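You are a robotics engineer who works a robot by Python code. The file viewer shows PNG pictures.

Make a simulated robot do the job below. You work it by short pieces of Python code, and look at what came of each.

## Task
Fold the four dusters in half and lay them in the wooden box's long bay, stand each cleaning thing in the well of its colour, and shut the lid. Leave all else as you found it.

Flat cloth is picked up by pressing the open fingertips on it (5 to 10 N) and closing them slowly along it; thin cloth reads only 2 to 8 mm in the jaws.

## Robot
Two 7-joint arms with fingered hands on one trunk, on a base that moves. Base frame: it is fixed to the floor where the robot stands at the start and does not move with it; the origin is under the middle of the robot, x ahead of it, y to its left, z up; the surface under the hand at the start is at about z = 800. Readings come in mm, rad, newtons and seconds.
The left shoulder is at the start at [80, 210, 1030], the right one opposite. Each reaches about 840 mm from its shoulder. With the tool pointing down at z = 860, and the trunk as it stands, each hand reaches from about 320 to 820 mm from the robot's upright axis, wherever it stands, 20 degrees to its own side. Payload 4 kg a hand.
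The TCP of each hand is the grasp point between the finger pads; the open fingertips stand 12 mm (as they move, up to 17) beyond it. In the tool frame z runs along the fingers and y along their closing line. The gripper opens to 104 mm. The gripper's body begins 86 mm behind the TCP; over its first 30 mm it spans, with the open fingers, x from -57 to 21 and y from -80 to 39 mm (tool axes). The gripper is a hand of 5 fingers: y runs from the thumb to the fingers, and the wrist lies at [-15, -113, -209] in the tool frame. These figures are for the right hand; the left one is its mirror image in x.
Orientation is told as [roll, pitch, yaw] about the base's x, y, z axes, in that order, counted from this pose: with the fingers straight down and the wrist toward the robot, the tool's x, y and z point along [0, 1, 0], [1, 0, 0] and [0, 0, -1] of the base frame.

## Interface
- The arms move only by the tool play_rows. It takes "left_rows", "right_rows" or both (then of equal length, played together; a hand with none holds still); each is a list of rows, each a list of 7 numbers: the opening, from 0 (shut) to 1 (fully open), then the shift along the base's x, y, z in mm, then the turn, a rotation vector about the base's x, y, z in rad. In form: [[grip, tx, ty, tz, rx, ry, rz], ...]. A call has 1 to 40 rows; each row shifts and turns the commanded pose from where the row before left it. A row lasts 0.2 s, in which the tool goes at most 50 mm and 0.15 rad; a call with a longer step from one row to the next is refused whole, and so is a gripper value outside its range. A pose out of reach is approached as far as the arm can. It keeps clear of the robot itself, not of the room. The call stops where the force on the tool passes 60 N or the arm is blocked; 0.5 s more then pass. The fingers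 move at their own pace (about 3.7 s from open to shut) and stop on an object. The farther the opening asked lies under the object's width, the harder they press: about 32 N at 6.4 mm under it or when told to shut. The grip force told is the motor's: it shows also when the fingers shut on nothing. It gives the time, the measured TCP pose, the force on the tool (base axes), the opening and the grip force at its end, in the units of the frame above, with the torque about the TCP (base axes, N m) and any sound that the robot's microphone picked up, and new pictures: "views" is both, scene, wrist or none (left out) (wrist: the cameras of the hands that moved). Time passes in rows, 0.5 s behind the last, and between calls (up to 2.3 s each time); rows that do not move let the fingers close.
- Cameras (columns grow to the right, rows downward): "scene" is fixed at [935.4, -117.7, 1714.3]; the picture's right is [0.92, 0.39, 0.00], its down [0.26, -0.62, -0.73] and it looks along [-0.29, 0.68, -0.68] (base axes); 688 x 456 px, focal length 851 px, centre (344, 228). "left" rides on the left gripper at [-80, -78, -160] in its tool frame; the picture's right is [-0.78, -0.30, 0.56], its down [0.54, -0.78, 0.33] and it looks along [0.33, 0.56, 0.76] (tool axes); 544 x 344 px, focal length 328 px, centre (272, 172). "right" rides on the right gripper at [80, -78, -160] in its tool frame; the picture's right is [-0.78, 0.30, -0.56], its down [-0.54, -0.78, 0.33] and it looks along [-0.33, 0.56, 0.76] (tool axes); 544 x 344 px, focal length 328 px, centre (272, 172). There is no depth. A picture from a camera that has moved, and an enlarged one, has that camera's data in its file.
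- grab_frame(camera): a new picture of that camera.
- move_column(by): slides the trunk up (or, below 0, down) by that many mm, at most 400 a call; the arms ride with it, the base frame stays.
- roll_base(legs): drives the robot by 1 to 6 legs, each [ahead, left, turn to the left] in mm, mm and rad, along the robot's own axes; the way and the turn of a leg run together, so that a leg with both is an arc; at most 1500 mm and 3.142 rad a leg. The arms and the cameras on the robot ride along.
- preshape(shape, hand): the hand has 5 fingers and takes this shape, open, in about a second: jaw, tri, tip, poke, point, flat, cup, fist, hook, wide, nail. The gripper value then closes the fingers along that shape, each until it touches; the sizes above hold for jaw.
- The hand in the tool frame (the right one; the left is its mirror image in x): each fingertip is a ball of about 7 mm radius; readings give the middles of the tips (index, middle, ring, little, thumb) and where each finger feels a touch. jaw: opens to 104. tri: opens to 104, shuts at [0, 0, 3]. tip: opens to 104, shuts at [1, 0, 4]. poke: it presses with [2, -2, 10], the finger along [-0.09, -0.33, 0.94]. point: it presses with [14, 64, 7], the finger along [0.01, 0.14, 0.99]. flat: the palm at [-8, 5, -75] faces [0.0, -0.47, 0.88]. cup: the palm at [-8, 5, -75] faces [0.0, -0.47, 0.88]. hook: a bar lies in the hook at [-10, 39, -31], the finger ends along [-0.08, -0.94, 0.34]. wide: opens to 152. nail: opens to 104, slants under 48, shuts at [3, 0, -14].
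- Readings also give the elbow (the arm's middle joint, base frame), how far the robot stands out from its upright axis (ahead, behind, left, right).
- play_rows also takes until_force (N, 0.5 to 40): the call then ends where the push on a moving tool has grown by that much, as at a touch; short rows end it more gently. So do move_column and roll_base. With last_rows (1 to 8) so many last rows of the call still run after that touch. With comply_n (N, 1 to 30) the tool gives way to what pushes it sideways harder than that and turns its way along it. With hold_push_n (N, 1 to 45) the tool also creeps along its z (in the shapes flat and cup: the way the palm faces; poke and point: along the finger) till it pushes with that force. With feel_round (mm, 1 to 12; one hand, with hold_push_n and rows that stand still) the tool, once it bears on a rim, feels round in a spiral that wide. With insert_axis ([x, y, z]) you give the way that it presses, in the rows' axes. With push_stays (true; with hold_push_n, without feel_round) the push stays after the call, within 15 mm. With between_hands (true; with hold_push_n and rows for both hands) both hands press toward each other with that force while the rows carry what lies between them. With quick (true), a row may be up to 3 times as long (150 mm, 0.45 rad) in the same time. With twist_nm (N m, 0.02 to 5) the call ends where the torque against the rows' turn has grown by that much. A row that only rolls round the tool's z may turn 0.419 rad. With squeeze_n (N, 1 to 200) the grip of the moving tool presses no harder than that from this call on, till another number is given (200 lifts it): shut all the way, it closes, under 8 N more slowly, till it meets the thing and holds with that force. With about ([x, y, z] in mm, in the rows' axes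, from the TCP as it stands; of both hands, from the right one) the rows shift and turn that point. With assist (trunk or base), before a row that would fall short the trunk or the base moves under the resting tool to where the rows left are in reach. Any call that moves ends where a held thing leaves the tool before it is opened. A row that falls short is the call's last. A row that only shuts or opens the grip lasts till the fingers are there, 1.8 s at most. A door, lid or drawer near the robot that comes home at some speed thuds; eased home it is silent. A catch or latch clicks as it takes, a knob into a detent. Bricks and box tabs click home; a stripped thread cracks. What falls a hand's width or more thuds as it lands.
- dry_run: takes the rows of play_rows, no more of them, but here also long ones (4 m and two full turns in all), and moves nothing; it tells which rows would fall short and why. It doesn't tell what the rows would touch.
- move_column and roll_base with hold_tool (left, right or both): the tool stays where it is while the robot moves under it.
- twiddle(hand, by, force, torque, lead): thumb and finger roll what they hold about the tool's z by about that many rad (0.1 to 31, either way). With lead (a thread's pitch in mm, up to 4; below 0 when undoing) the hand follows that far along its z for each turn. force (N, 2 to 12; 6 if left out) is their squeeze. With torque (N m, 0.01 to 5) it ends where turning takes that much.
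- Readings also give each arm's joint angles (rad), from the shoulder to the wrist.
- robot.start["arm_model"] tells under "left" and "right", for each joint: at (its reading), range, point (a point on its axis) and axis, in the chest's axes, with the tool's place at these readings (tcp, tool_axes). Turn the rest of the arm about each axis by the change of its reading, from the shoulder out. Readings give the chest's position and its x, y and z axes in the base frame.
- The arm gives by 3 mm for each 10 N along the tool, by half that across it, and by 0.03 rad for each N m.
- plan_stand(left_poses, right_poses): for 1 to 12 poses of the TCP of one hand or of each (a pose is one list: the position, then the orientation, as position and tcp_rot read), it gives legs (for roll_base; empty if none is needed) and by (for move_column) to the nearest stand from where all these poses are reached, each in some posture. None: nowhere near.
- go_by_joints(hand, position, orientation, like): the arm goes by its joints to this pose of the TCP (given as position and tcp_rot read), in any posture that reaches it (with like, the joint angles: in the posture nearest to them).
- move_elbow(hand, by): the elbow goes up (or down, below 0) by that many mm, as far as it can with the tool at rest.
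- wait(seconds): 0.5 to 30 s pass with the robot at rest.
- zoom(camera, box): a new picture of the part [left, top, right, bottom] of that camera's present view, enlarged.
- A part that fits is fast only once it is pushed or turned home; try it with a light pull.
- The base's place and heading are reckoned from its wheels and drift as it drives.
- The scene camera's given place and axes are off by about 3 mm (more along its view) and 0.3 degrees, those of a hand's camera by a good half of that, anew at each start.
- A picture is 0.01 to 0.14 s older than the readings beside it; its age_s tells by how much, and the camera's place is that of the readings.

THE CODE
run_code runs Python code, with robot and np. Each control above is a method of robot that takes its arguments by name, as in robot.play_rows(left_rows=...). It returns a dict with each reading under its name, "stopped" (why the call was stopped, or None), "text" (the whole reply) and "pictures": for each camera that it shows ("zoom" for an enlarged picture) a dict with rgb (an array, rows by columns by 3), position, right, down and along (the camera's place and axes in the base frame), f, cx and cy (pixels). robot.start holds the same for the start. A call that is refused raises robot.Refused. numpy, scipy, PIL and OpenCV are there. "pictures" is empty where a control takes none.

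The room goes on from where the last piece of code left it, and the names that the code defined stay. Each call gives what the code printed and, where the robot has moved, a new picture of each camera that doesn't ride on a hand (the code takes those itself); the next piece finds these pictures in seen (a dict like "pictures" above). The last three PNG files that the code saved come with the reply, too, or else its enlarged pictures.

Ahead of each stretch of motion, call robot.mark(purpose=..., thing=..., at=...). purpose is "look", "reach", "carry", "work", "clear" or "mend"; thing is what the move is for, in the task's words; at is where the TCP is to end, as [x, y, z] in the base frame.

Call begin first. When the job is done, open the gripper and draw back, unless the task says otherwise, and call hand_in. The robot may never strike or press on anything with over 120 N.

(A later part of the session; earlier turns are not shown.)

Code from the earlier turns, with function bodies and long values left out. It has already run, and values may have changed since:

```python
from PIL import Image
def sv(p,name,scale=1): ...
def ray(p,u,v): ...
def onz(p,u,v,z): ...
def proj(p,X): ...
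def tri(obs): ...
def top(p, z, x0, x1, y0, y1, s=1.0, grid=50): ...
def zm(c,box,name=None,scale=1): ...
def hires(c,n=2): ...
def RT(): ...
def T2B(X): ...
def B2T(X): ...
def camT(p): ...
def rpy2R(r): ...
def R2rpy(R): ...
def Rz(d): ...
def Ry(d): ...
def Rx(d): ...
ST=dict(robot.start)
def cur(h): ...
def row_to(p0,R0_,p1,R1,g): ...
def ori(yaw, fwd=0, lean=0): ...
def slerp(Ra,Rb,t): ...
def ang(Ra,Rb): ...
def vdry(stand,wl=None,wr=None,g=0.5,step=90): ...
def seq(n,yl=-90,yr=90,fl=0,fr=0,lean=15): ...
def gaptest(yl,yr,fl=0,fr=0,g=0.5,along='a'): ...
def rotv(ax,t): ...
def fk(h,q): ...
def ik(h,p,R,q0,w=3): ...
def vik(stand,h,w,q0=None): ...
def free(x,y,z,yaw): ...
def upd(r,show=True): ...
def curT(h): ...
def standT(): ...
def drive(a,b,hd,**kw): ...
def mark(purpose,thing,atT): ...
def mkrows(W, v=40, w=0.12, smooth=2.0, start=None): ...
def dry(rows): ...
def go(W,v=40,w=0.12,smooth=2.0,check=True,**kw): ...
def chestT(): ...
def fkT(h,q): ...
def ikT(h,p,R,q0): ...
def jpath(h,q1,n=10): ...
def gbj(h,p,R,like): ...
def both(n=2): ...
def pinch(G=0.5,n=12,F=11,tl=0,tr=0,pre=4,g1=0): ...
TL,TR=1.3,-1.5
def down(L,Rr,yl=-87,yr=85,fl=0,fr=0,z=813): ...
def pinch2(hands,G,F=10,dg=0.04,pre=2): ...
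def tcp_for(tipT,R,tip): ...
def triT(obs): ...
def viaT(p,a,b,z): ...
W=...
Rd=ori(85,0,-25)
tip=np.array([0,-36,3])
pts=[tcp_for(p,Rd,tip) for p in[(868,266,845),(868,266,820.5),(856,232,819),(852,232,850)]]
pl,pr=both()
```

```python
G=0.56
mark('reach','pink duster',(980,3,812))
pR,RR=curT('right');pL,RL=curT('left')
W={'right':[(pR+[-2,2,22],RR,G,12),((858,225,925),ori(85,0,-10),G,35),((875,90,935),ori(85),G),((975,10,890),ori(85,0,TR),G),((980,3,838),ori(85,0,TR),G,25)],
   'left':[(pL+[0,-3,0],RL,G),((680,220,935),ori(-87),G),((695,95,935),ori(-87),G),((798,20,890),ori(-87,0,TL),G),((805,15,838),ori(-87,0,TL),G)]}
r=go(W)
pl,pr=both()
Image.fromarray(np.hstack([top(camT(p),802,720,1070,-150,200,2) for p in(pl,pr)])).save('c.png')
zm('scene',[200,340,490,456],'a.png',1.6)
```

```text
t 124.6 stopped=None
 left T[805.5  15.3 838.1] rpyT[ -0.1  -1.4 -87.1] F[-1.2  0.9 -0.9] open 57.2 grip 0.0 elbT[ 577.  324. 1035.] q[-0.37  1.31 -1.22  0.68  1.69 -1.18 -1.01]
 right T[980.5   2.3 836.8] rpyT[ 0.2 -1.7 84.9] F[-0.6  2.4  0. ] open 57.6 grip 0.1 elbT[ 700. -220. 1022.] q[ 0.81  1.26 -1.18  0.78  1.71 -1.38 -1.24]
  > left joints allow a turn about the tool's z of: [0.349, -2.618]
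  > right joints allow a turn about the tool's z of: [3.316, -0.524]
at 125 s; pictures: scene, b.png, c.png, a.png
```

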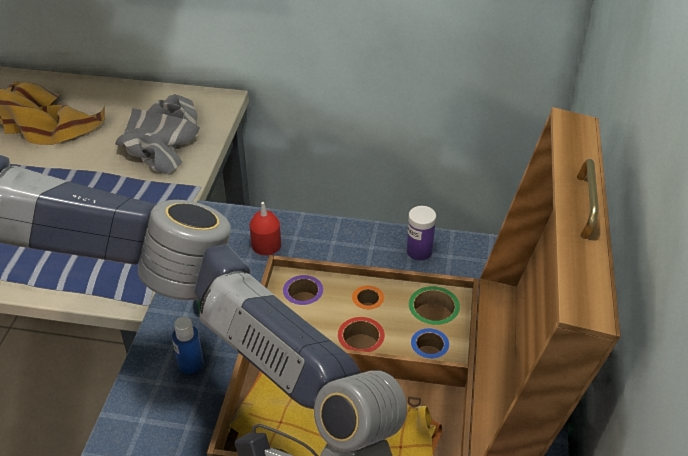

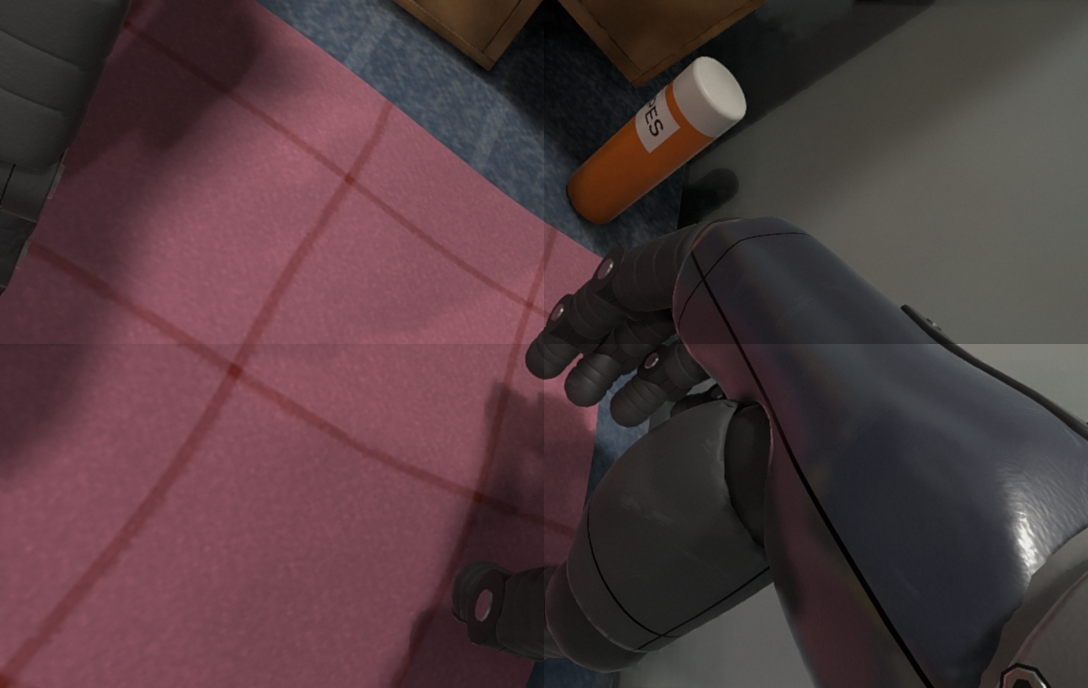

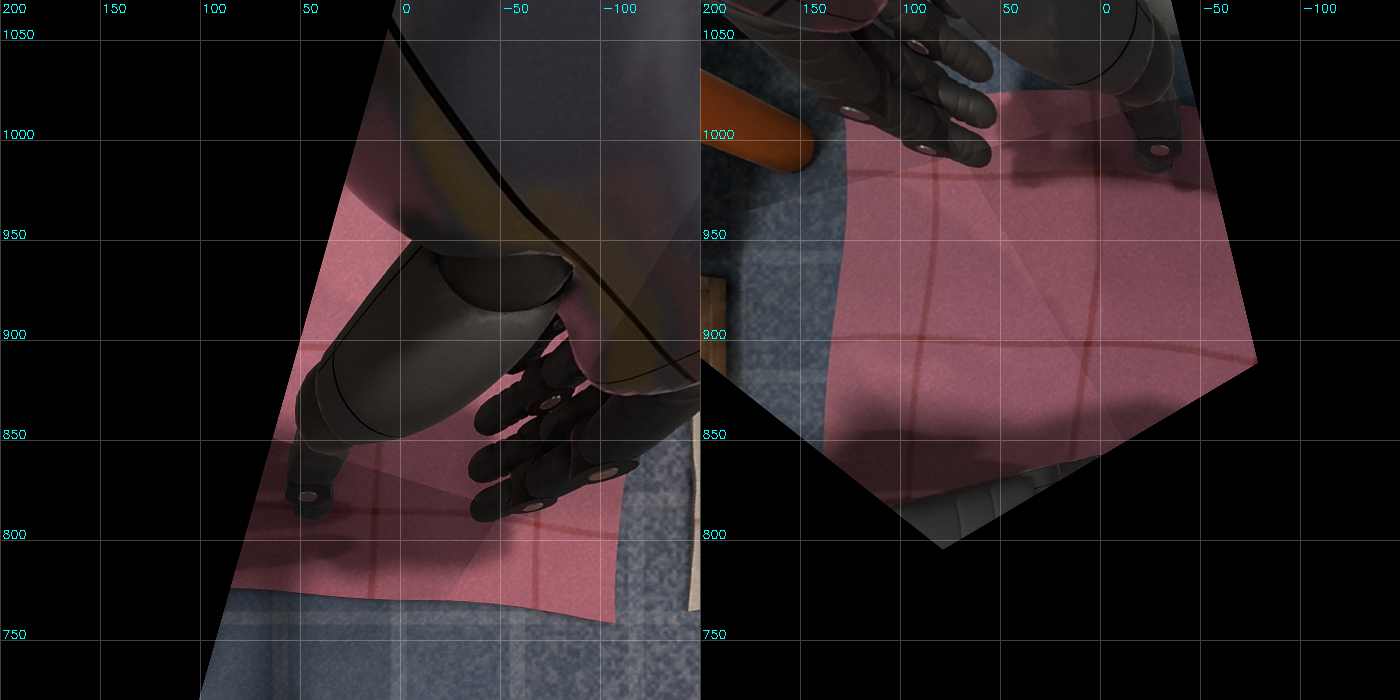

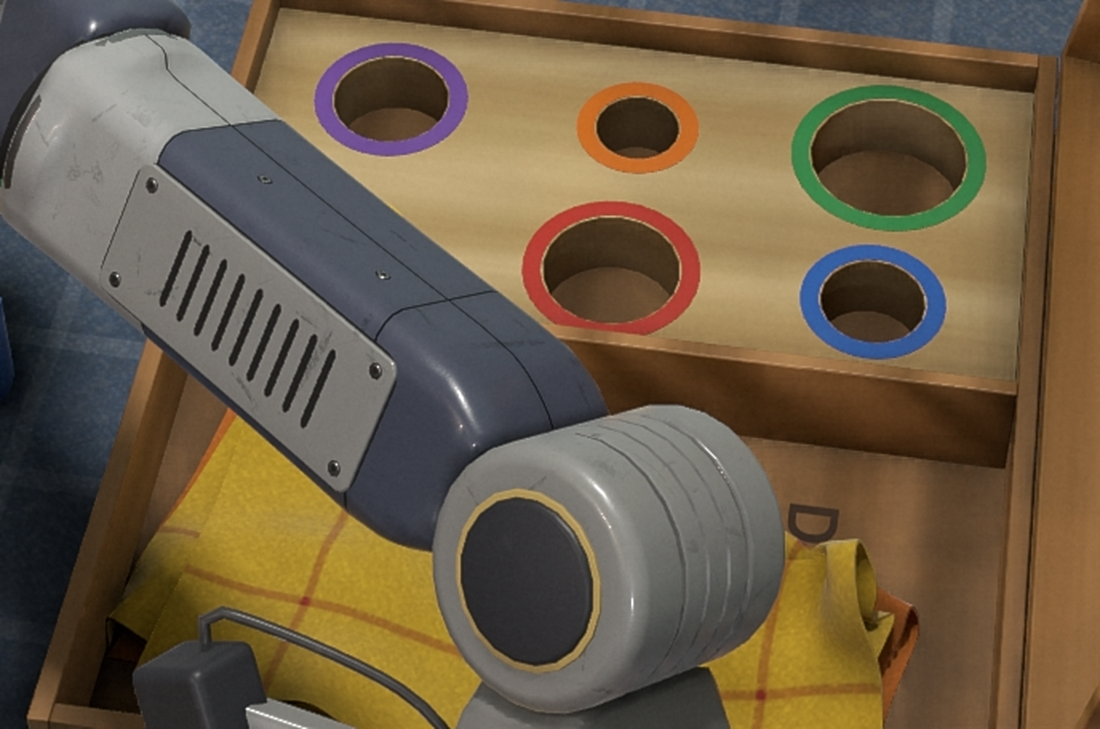

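```python
def pinch3(hands,G,F=9,dg=0.04,pre=3,sq=16):
    g0={h:G for h in hands}
    for k in range(4):
        n=max(1,int(np.ceil(max(g0.values())/dg)))
        kw={h+'_rows':[[float(g),0,0,0,0,0,0] for g in [g0[h]]*pre+list(np.linspace(g0[h],0,n+1)[1:])] for h in hands}
        r=upd(robot.play_rows(**kw,hold_push_n=F,squeeze_n=sq))
        print([ST[h+'_fingertips'] for h in hands])
        if not r['stopped'] or 'left the tool' not in r['stopped']: break
        g0={h:(0 if ST[h+'_grip_force']>8 and ST[h+'_opening']<20 else max(0,ST[h+'_opening']/104-0.02)) for h in hands};pre=1
        if max(g0.values())<0.02: break
    return r
down((807,13.5),(981,2.5))
mark('work','pink duster',(981,2.5,811))
r=pinch3(['left','right'],G)
pl,pr=both()
Image.fromarray(np.hstack([top(camT(p),802,720,1070,-150,200,2) for p in(pl,pr)])).save('c.png')
```

```text
t 125.9 stopped=None
 left T[807.5  13.9 812.9] rpyT[ -0.1  -1.3 -87.1] F[-3.2  0.6  0.3] open 57.2 grip 0.1 elbT[ 575.  316. 1024.] q[-0.4   1.27 -1.21  0.63  1.68 -1.15 -1.06]
 right T[981.    2.7 813.5] rpyT[ 0.2 -1.7 84.9] F[-1.5  1.8  0.5] open 57.6 grip 0.1 elbT[ 699. -216. 1011.] q[ 0.79  1.23 -1.18  0.75  1.7  -1.35 -1.28]
  > left joints allow a turn about the tool's z of: [0.349, -2.618]
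  > right joints allow a turn about the tool's z of: [3.316, -0.524]
t 132.6 stopped=None
 left T[807.2   9.7 812.1] rpyT[  0.2  -2.  -87. ] F[ 1.8 -5.  10.4] open 9.7 grip 16.1 elbT[ 574.  313. 1022.] q[-0.41  1.26 -1.2   0.62  1.68 -1.14 -1.07]
 right T[980.8   5.2 811.1] rpyT[ 0.  -2.4 84.9] F[0.1 4.7 9.9] open 11.2 grip 16.3 elbT[ 698. -213. 1009.] q[ 0.78  1.22 -1.17  0.74  1.7  -1.34 -1.3 ]
  > left_mean force: [0.33, -2.29, 8.2]
  > right_mean force: [-1.1, 2.26, 8.55]
  > left joints allow a turn about the tool's z of: [0.349, -2.618]
  > right joints allow a turn about the tool's z of: [3.316, -0.349]
[[[-5.7, 14.2, 4.4], [10.7, 10.8, 3.0], [26.9, 8.3, 0.4], [43.7, 10.0, -12.1], [-2.1, -0.4, -1.1]], [[4.8, 13.2, 3.1], [-11.7, 9.8, 2.3], [-26.8, 9.6, -0.3], [-43.0, 10.6, -11.5], [1.8, 1.0, -1.0]]]
at 133 s; pictures: scene, a.png, b.png, c.png
```

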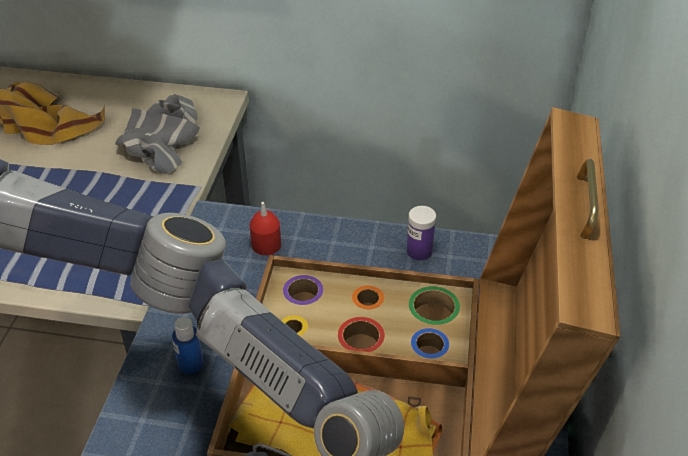

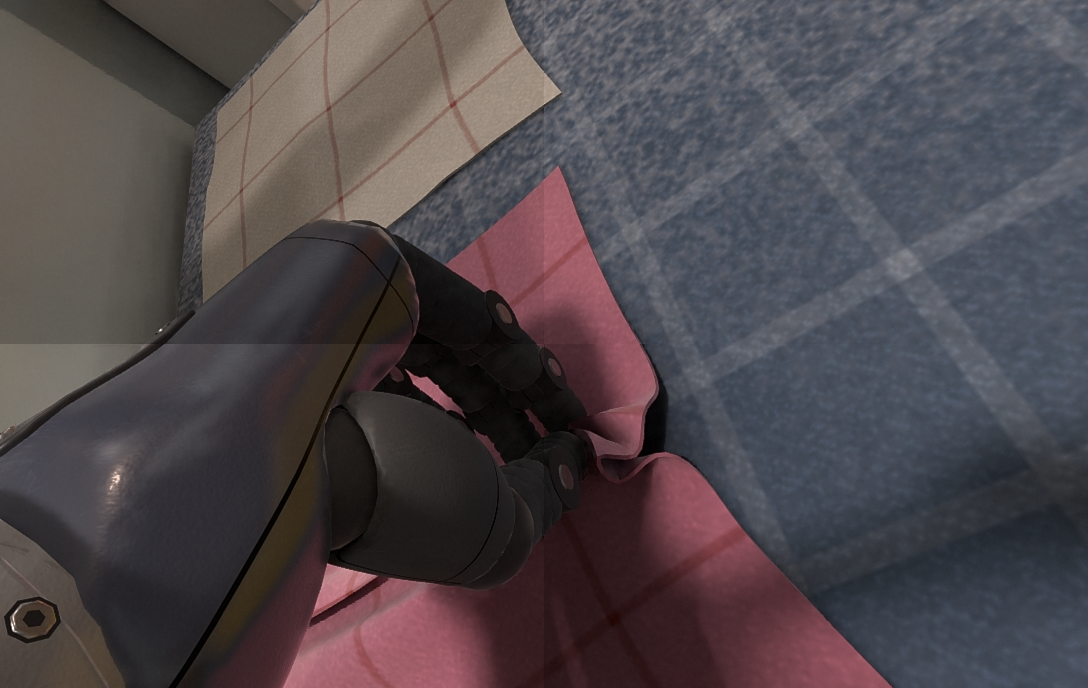

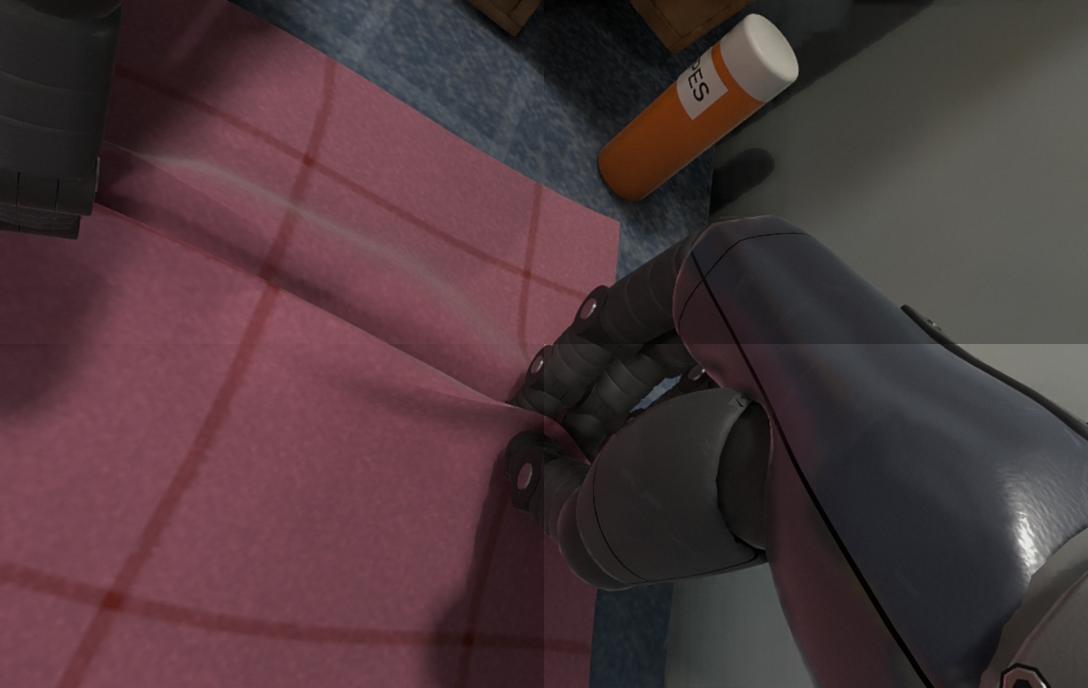

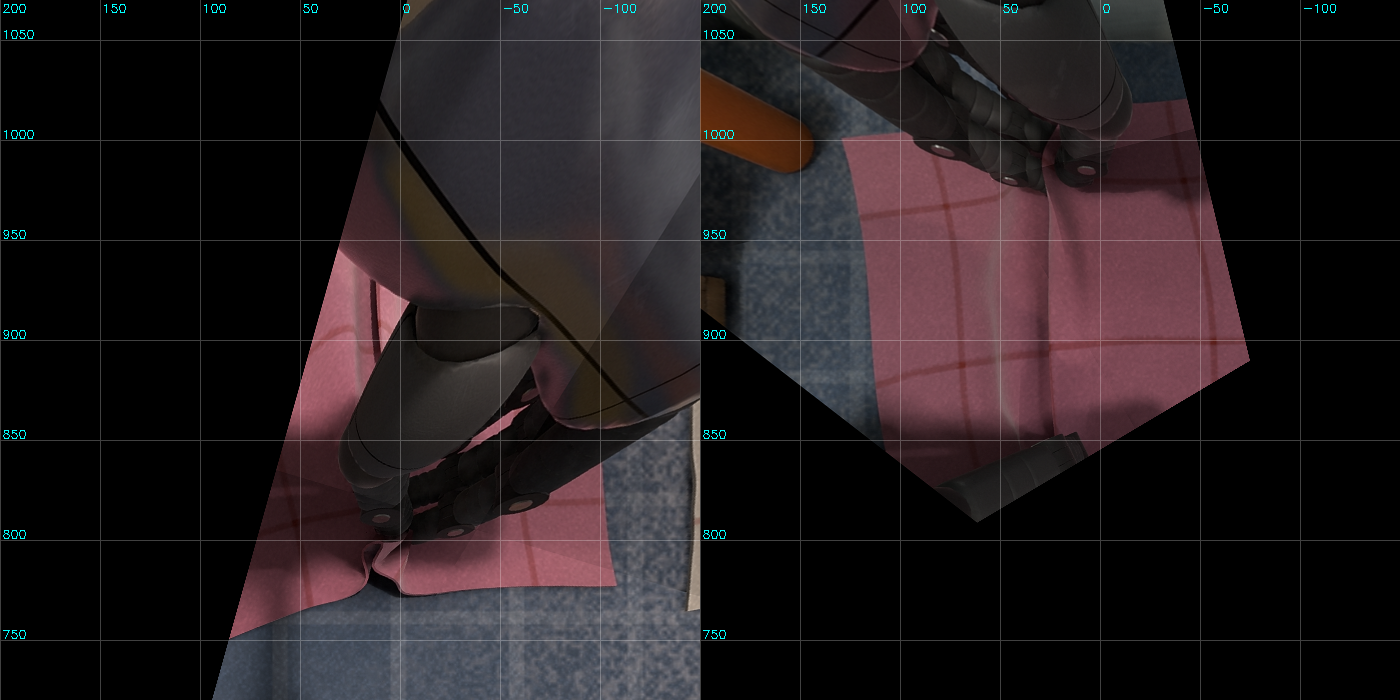

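```python
mark('work','pink duster',(905,30,950))
W={'right':[((980,5,845),ori(85),0,10),((965,8,925),ori(85),0,20),((905,30,955),ori(85),0,25)],
   'left':[((808,10,845),ori(-87),0),((793,10,925),ori(-87),0),((733,30,955),ori(-87),0)]}
r=go(W)
print(ST['left_fingertips'],ST['right_fingertips'])
pl,pr=both()
zs=hires('scene',3)
Image.fromarray(np.hstack([top(camT(p),813,600,960,150,400,2.4) for p in(pr,zs)])).save('c.png')
```

```text
t 135.8 stopped=None
 left T[733.4  33.5 947.3] rpyT[ -0.2   0.9 -86.9] F[ 0.   0.1 -0.1] open 5.7 grip 16.2 elbT[ 576.  380. 1069.] q[-0.18  1.42 -1.19  1.18  1.64 -1.34 -0.61]
 right T[905.   27.7 949.1] rpyT[ 0.5  0.8 85.3] F[ 0.2  1.8 -0.4] open 10.3 grip 15.8 elbT[ 688. -258. 1055.] q[ 0.94  1.38 -1.14  1.25  1.72 -1.49 -0.82]
  > left joints allow a turn about the tool's z of: [1.047, -2.793]
  > right joints allow a turn about the tool's z of: [3.665, -1.047]
[[-6.5, 13.2, 4.6], [11.2, 7.0, 2.4], [26.7, 5.7, -1.2], [42.6, 7.3, -12.3], [-3.4, 0.2, -0.8]] [[6.0, 12.9, 3.1], [-10.4, 8.3, 2.5], [-27.2, 8.4, -0.6], [-43.0, 10.6, -11.5], [1.8, 1.0, -1.0]]
at 137 s; pictures: scene, a.png, b.png, c.png
```

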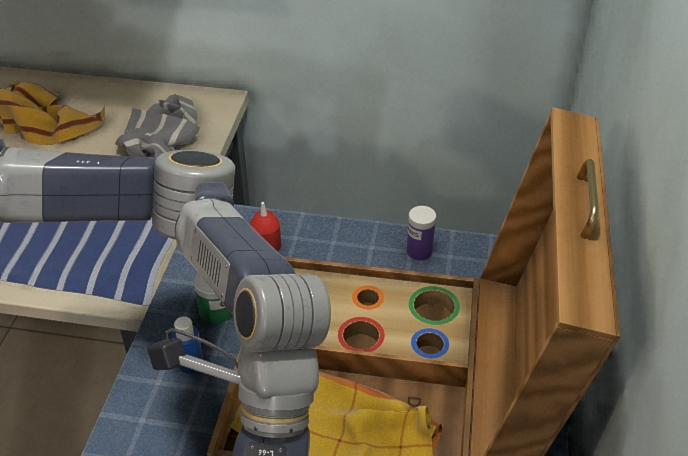

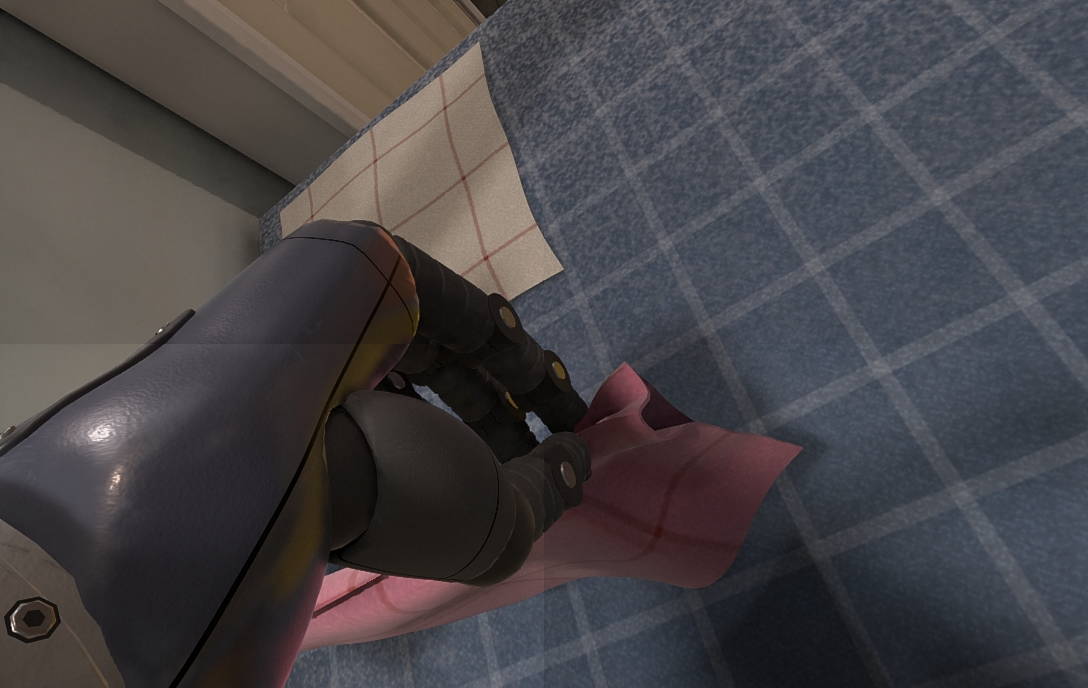

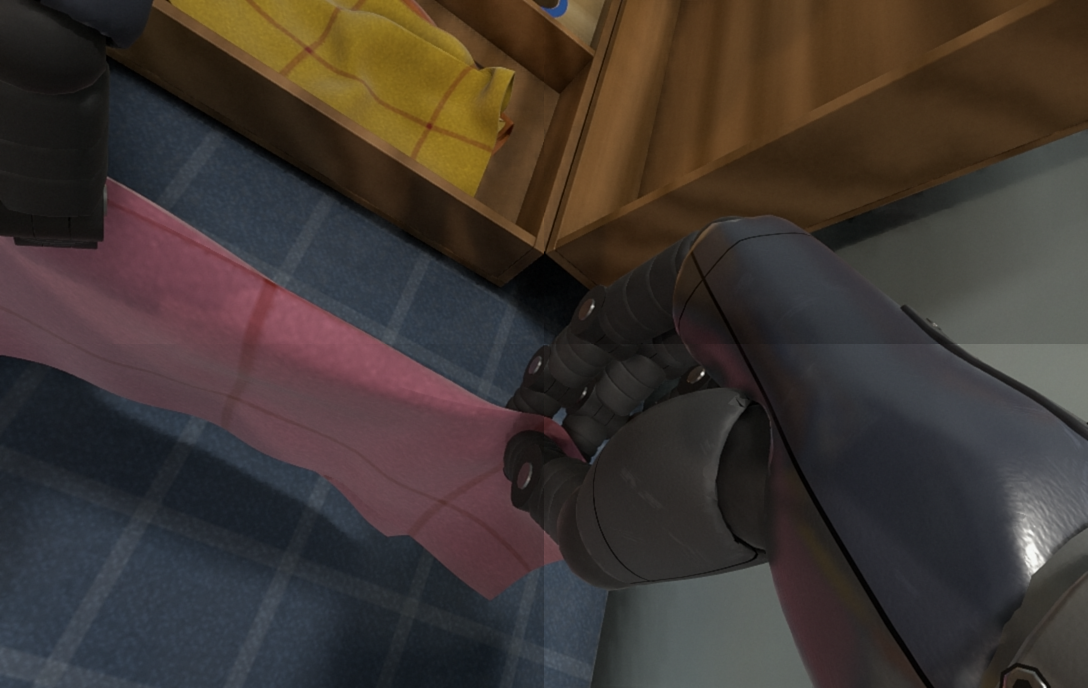

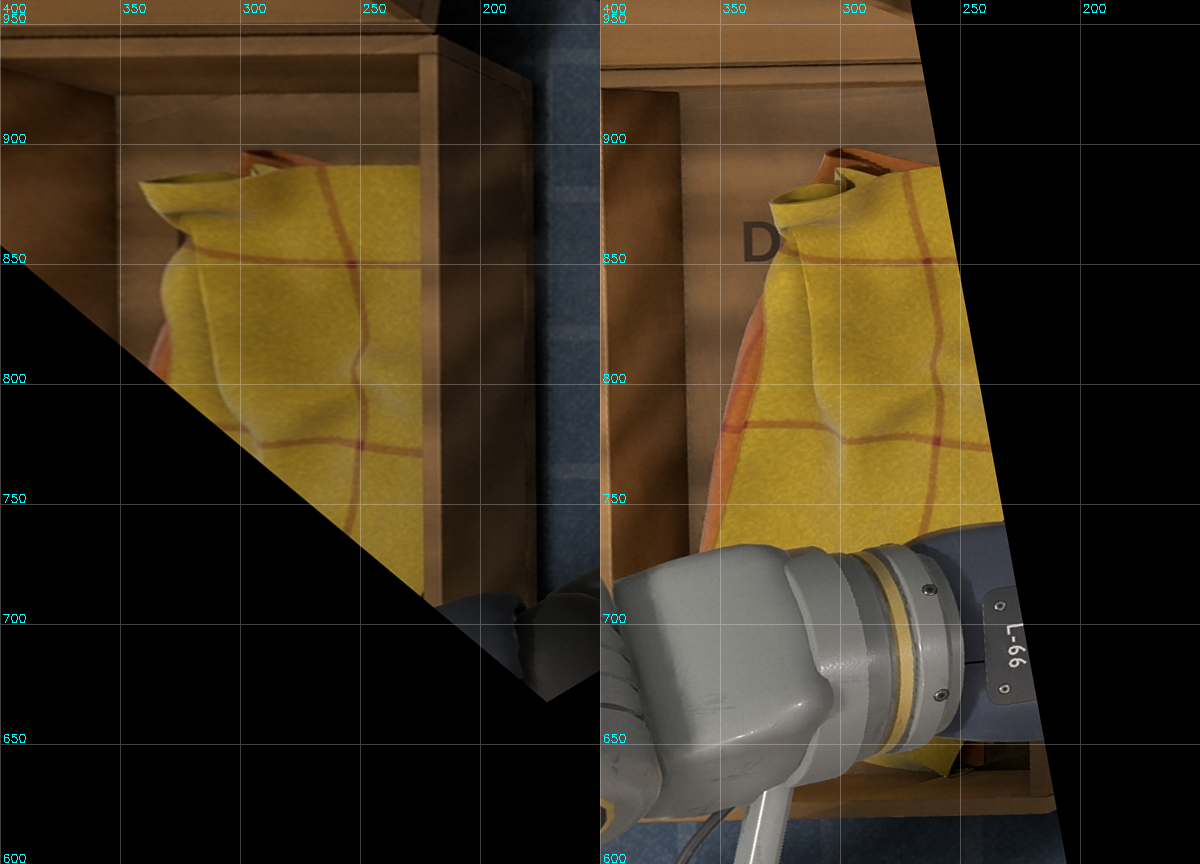

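```python
aL,aR=688,860
mark('carry','pink duster',(aR,302,845))
W={'right':[((aR+4,135,948),ori(85),0,28),((aR+4,220,885),ori(85,0,0),0,20),((aR+3,270,858),ori(85,0,6),0,14),((aR,301,845),ori(85,0,10),0,10)],
   'left':[((aL+4,138,948),ori(-87),0),((aL+4,223,885),ori(-87,0,0),0),((aL+3,277,856),ori(-87,0,6),0),((aL,309,840),ori(-87,0,10),0)]}
r=go(W)
print(ST['left_fingertips'],ST['right_fingertips'])
pl,pr=both()
Image.fromarray(np.hstack([top(camT(p),816,600,960,150,400,2) for p in(pl,pr,hires('scene',2))])).save('c.png')
```

```text
t 141.8 stopped=None
 left T[687.1 309.2 839.8] rpyT[ -0.3 -10.  -86.9] F[-2.   0.3  1. ] open 5.7 grip 16.1 elbT[408. 529. 963.] q[ 0.63  1.05 -1.23  1.36  1.77 -1.52 -1.27]
 right T[859.2 301.3 844.8] rpyT[-1.3 10.1 84.9] F[-1.6  1.8  1.2] open 10.3 grip 16.2 elbT[ 739.  -51. 1053.] q[ 0.19  1.36 -1.35  0.93  1.44 -1.18 -0.43]
  > left joints allow a turn about the tool's z of: [1.92, -3.84]
  > right joints allow a turn about the tool's z of: [2.269, -0.698]
[[-6.5, 13.2, 4.6], [11.2, 7.0, 2.4], [26.7, 5.7, -1.2], [42.6, 7.3, -12.3], [-3.4, 0.2, -0.8]] [[6.0, 12.9, 3.1], [-10.4, 8.3, 2.5], [-27.2, 8.4, -0.6], [-43.0, 10.6, -11.5], [1.8, 1.0, -1.0]]
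at 142 s; pictures: scene, a.png, b.png, c.png
```

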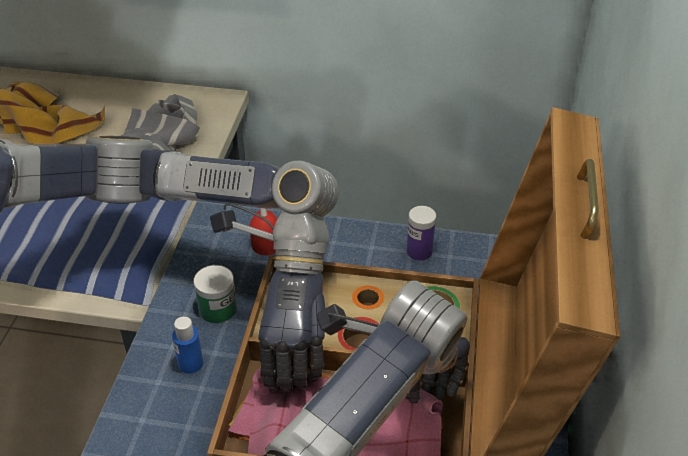

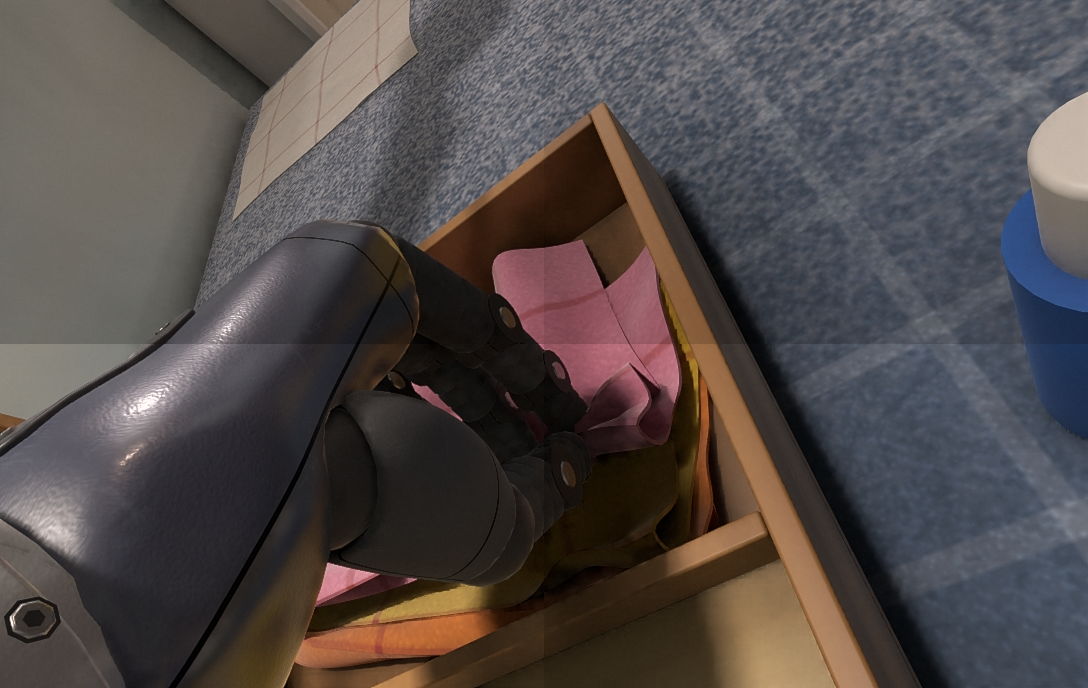

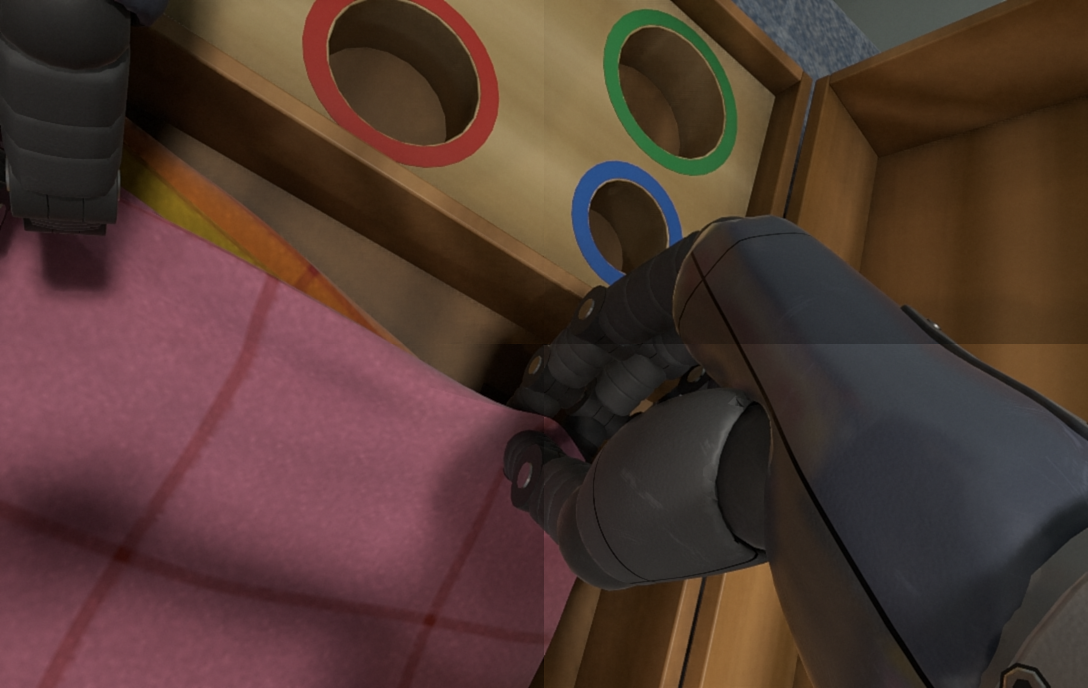

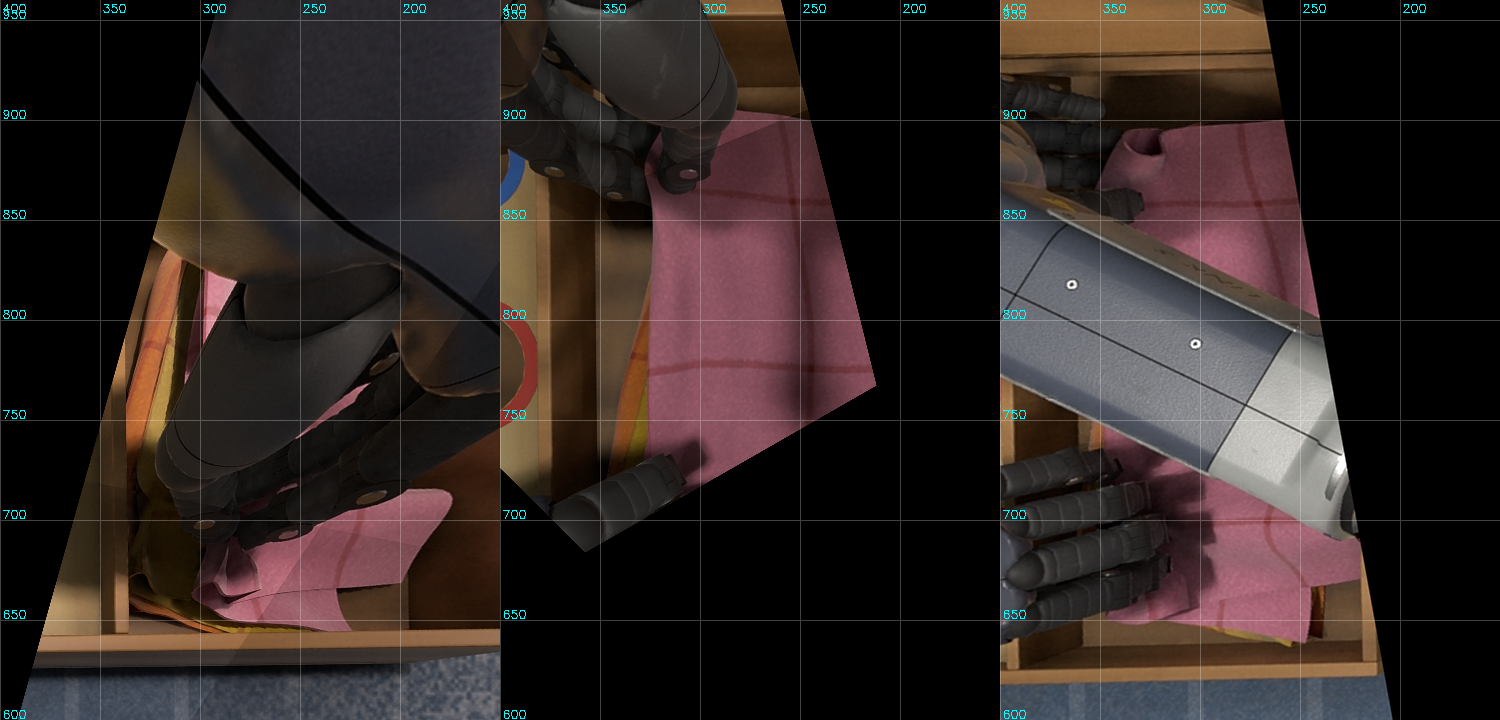

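```python
mark('mend','pink duster',(aR,150,965))
W={'right':[((aR,285,900),ori(85,0,12),0,20),((aR,230,968),ori(85,0,16),0,22),((aR,150,968),ori(85,0,18),0,22)],
   'left':[((aL,290,900),ori(-87,0,10),0),((aL,232,968),ori(-87,0,5),0),((aL,152,968),ori(-87,0,0),0)]}
r=go(W)
pl,pr=both()
zs=hires('scene',2)
Image.fromarray(np.hstack([top(camT(p),812,600,960,150,400,2) for p in(pl,pr,zs)])).save('c.png')
```

```text
t 145.6 stopped=None
 left T[689.1 151.4 968.6] rpyT[  0.1   0.  -87. ] F[ 1.1 -0.  -1.5] open 5.7 grip 15.8 elbT[ 523.  483. 1064.] q[ 0.22  1.41 -1.17  1.51  1.76 -1.43 -0.64]
 right T[860.9 149.3 967.8] rpyT[-1.3 17.8 84.6] F[-0.9  1.9 -0.5] open 10.3 grip 15.6 elbT[ 741. -155. 1112.] q[ 0.55  1.57 -1.25  1.24  1.57 -1.56 -0.41]
  > left joints allow a turn about the tool's z of: [1.396, -2.967]
  > right joints allow a turn about the tool's z of: [1.396, -1.047]
at 146 s; pictures: scene, a.png, b.png, c.png
```

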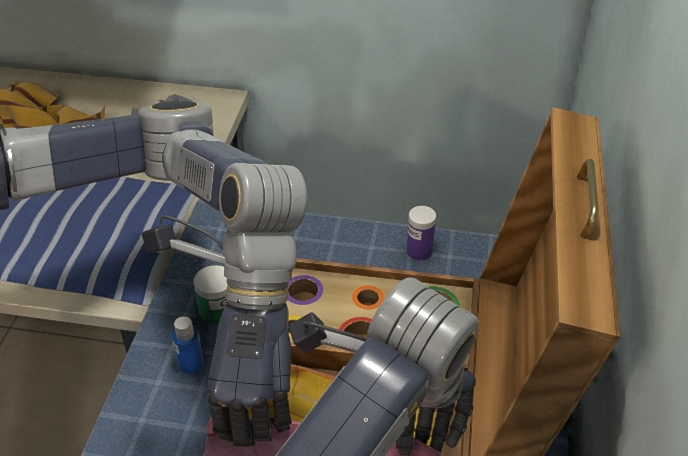

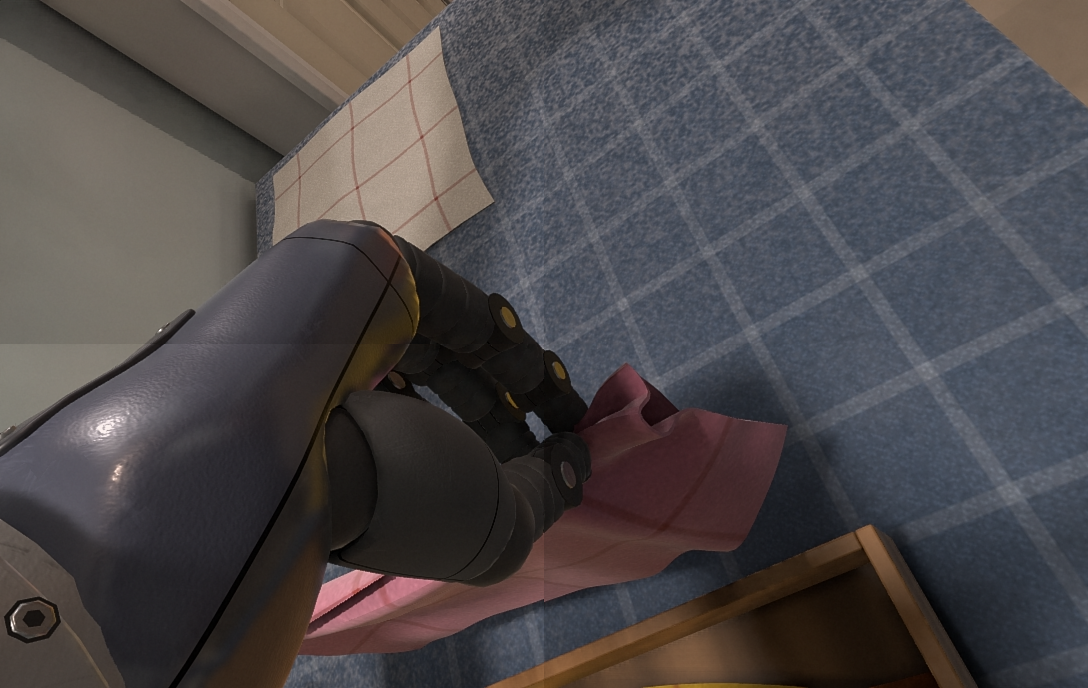

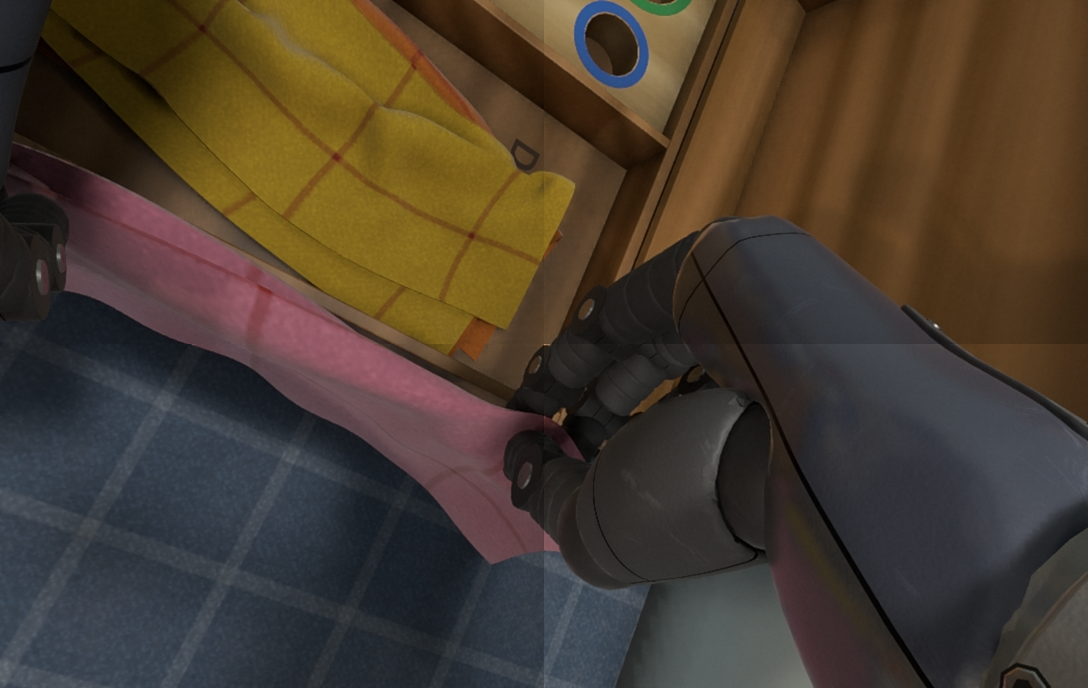

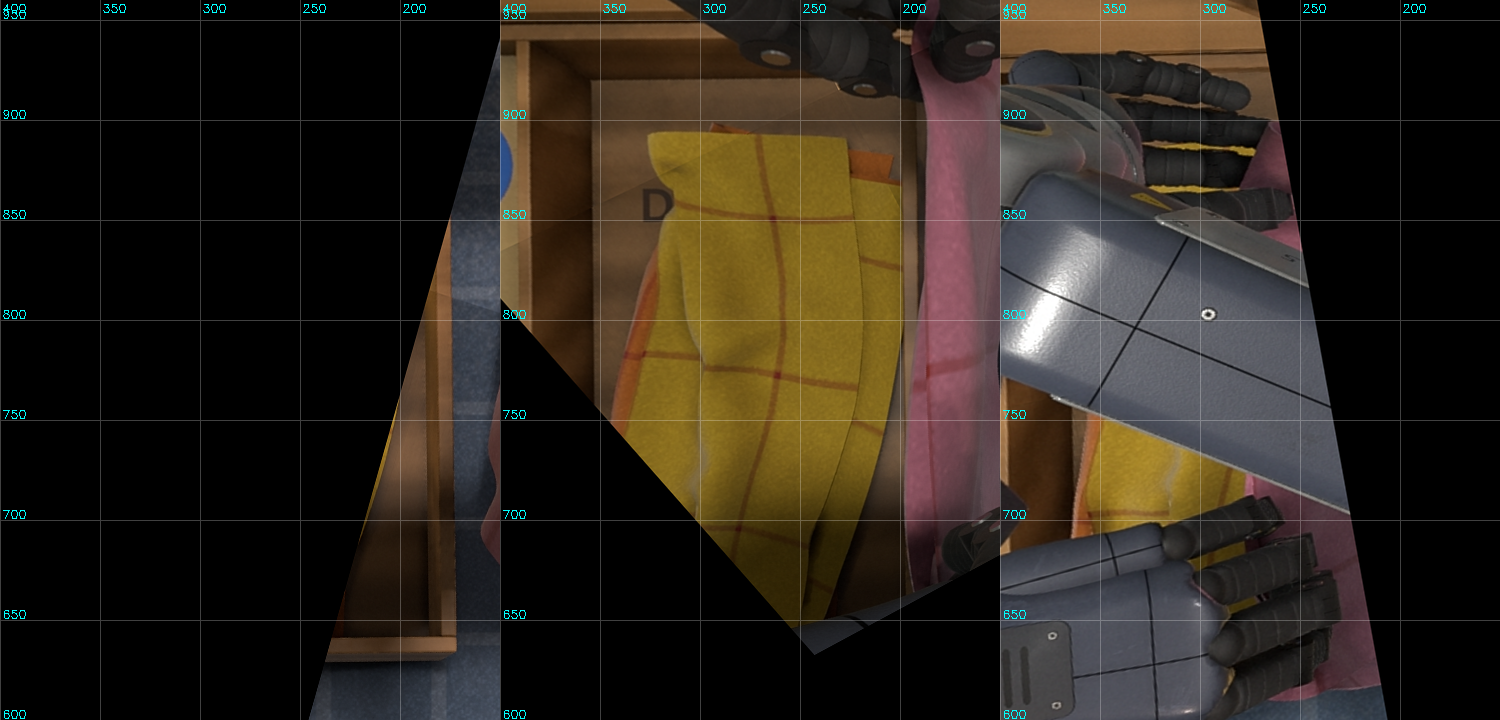

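```python
mark('mend','pink duster',(aL+10,243,870))
W={'right':[((aR+4,165,935),ori(85,0,5),0,18),((aR+4,222,892),ori(85,0,0),0,16),((aR+4,245,885),ori(85,0,0),0,10)],
   'left':[((aL+6,165,935),ori(-87),0),((aL+6,222,888),ori(-87,0,0),0),((aL+6,246,858),ori(-87,0,0),0)]}
r=go(W)
W={'left':[((aL+8,250,862),ori(-87,0,-2),.3,1.0),((aL+14,248,876),ori(-87,0,-4),.36,5)]}
r=go(W,smooth=1)
pl,pr=both()
Image.fromarray(np.hstack([top(camT(p),828,600,950,130,380,2.2) for p in(pl,pr,hires('scene',2))])).save('c.png')
```

```text
t 149.3 stopped=None
 left T[693.8 246.5 857.8] rpyT[ -0.1  -0.1 -87.1] F[ 0.2 -0.6  0.9] open 5.1 grip 16.2 elbT[456. 522. 999.] q[ 0.47  1.18 -1.31  1.48  1.68 -1.41 -0.98]
 right T[863.5 245.2 885.2] rpyT[-0.3  0.  85.1] F[-0.9  1.6  1.8] open 10.3 grip 15.5 elbT[ 734. -134. 1034.] q[ 0.48  1.3  -1.26  1.22  1.48 -1.17 -0.47]
  > left joints allow a turn about the tool's z of: [2.269, -3.491]
  > right joints allow a turn about the tool's z of: [2.967, -1.047]
t 151.9 stopped=None
 left T[701.1 248.5 875.8] rpyT[  0.1   3.8 -87.1] F[-1.3 -1.   0. ] open 38.3 grip 0.1 elbT[ 472.  519. 1018.] q[ 0.42  1.25 -1.29  1.46  1.68 -1.45 -0.93]
 right T[863.6 245.4 885.3] rpyT[-0.3  0.  85.1] F[0.4 1.6 2. ] open 10.3 grip 15.7 elbT[ 734. -134. 1034.] q[ 0.48  1.31 -1.26  1.22  1.48 -1.17 -0.47]
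  > left joints allow a turn about the tool's z of: [1.745, -3.665]
at 152 s; pictures: scene, a.png, b.png, c.png
```

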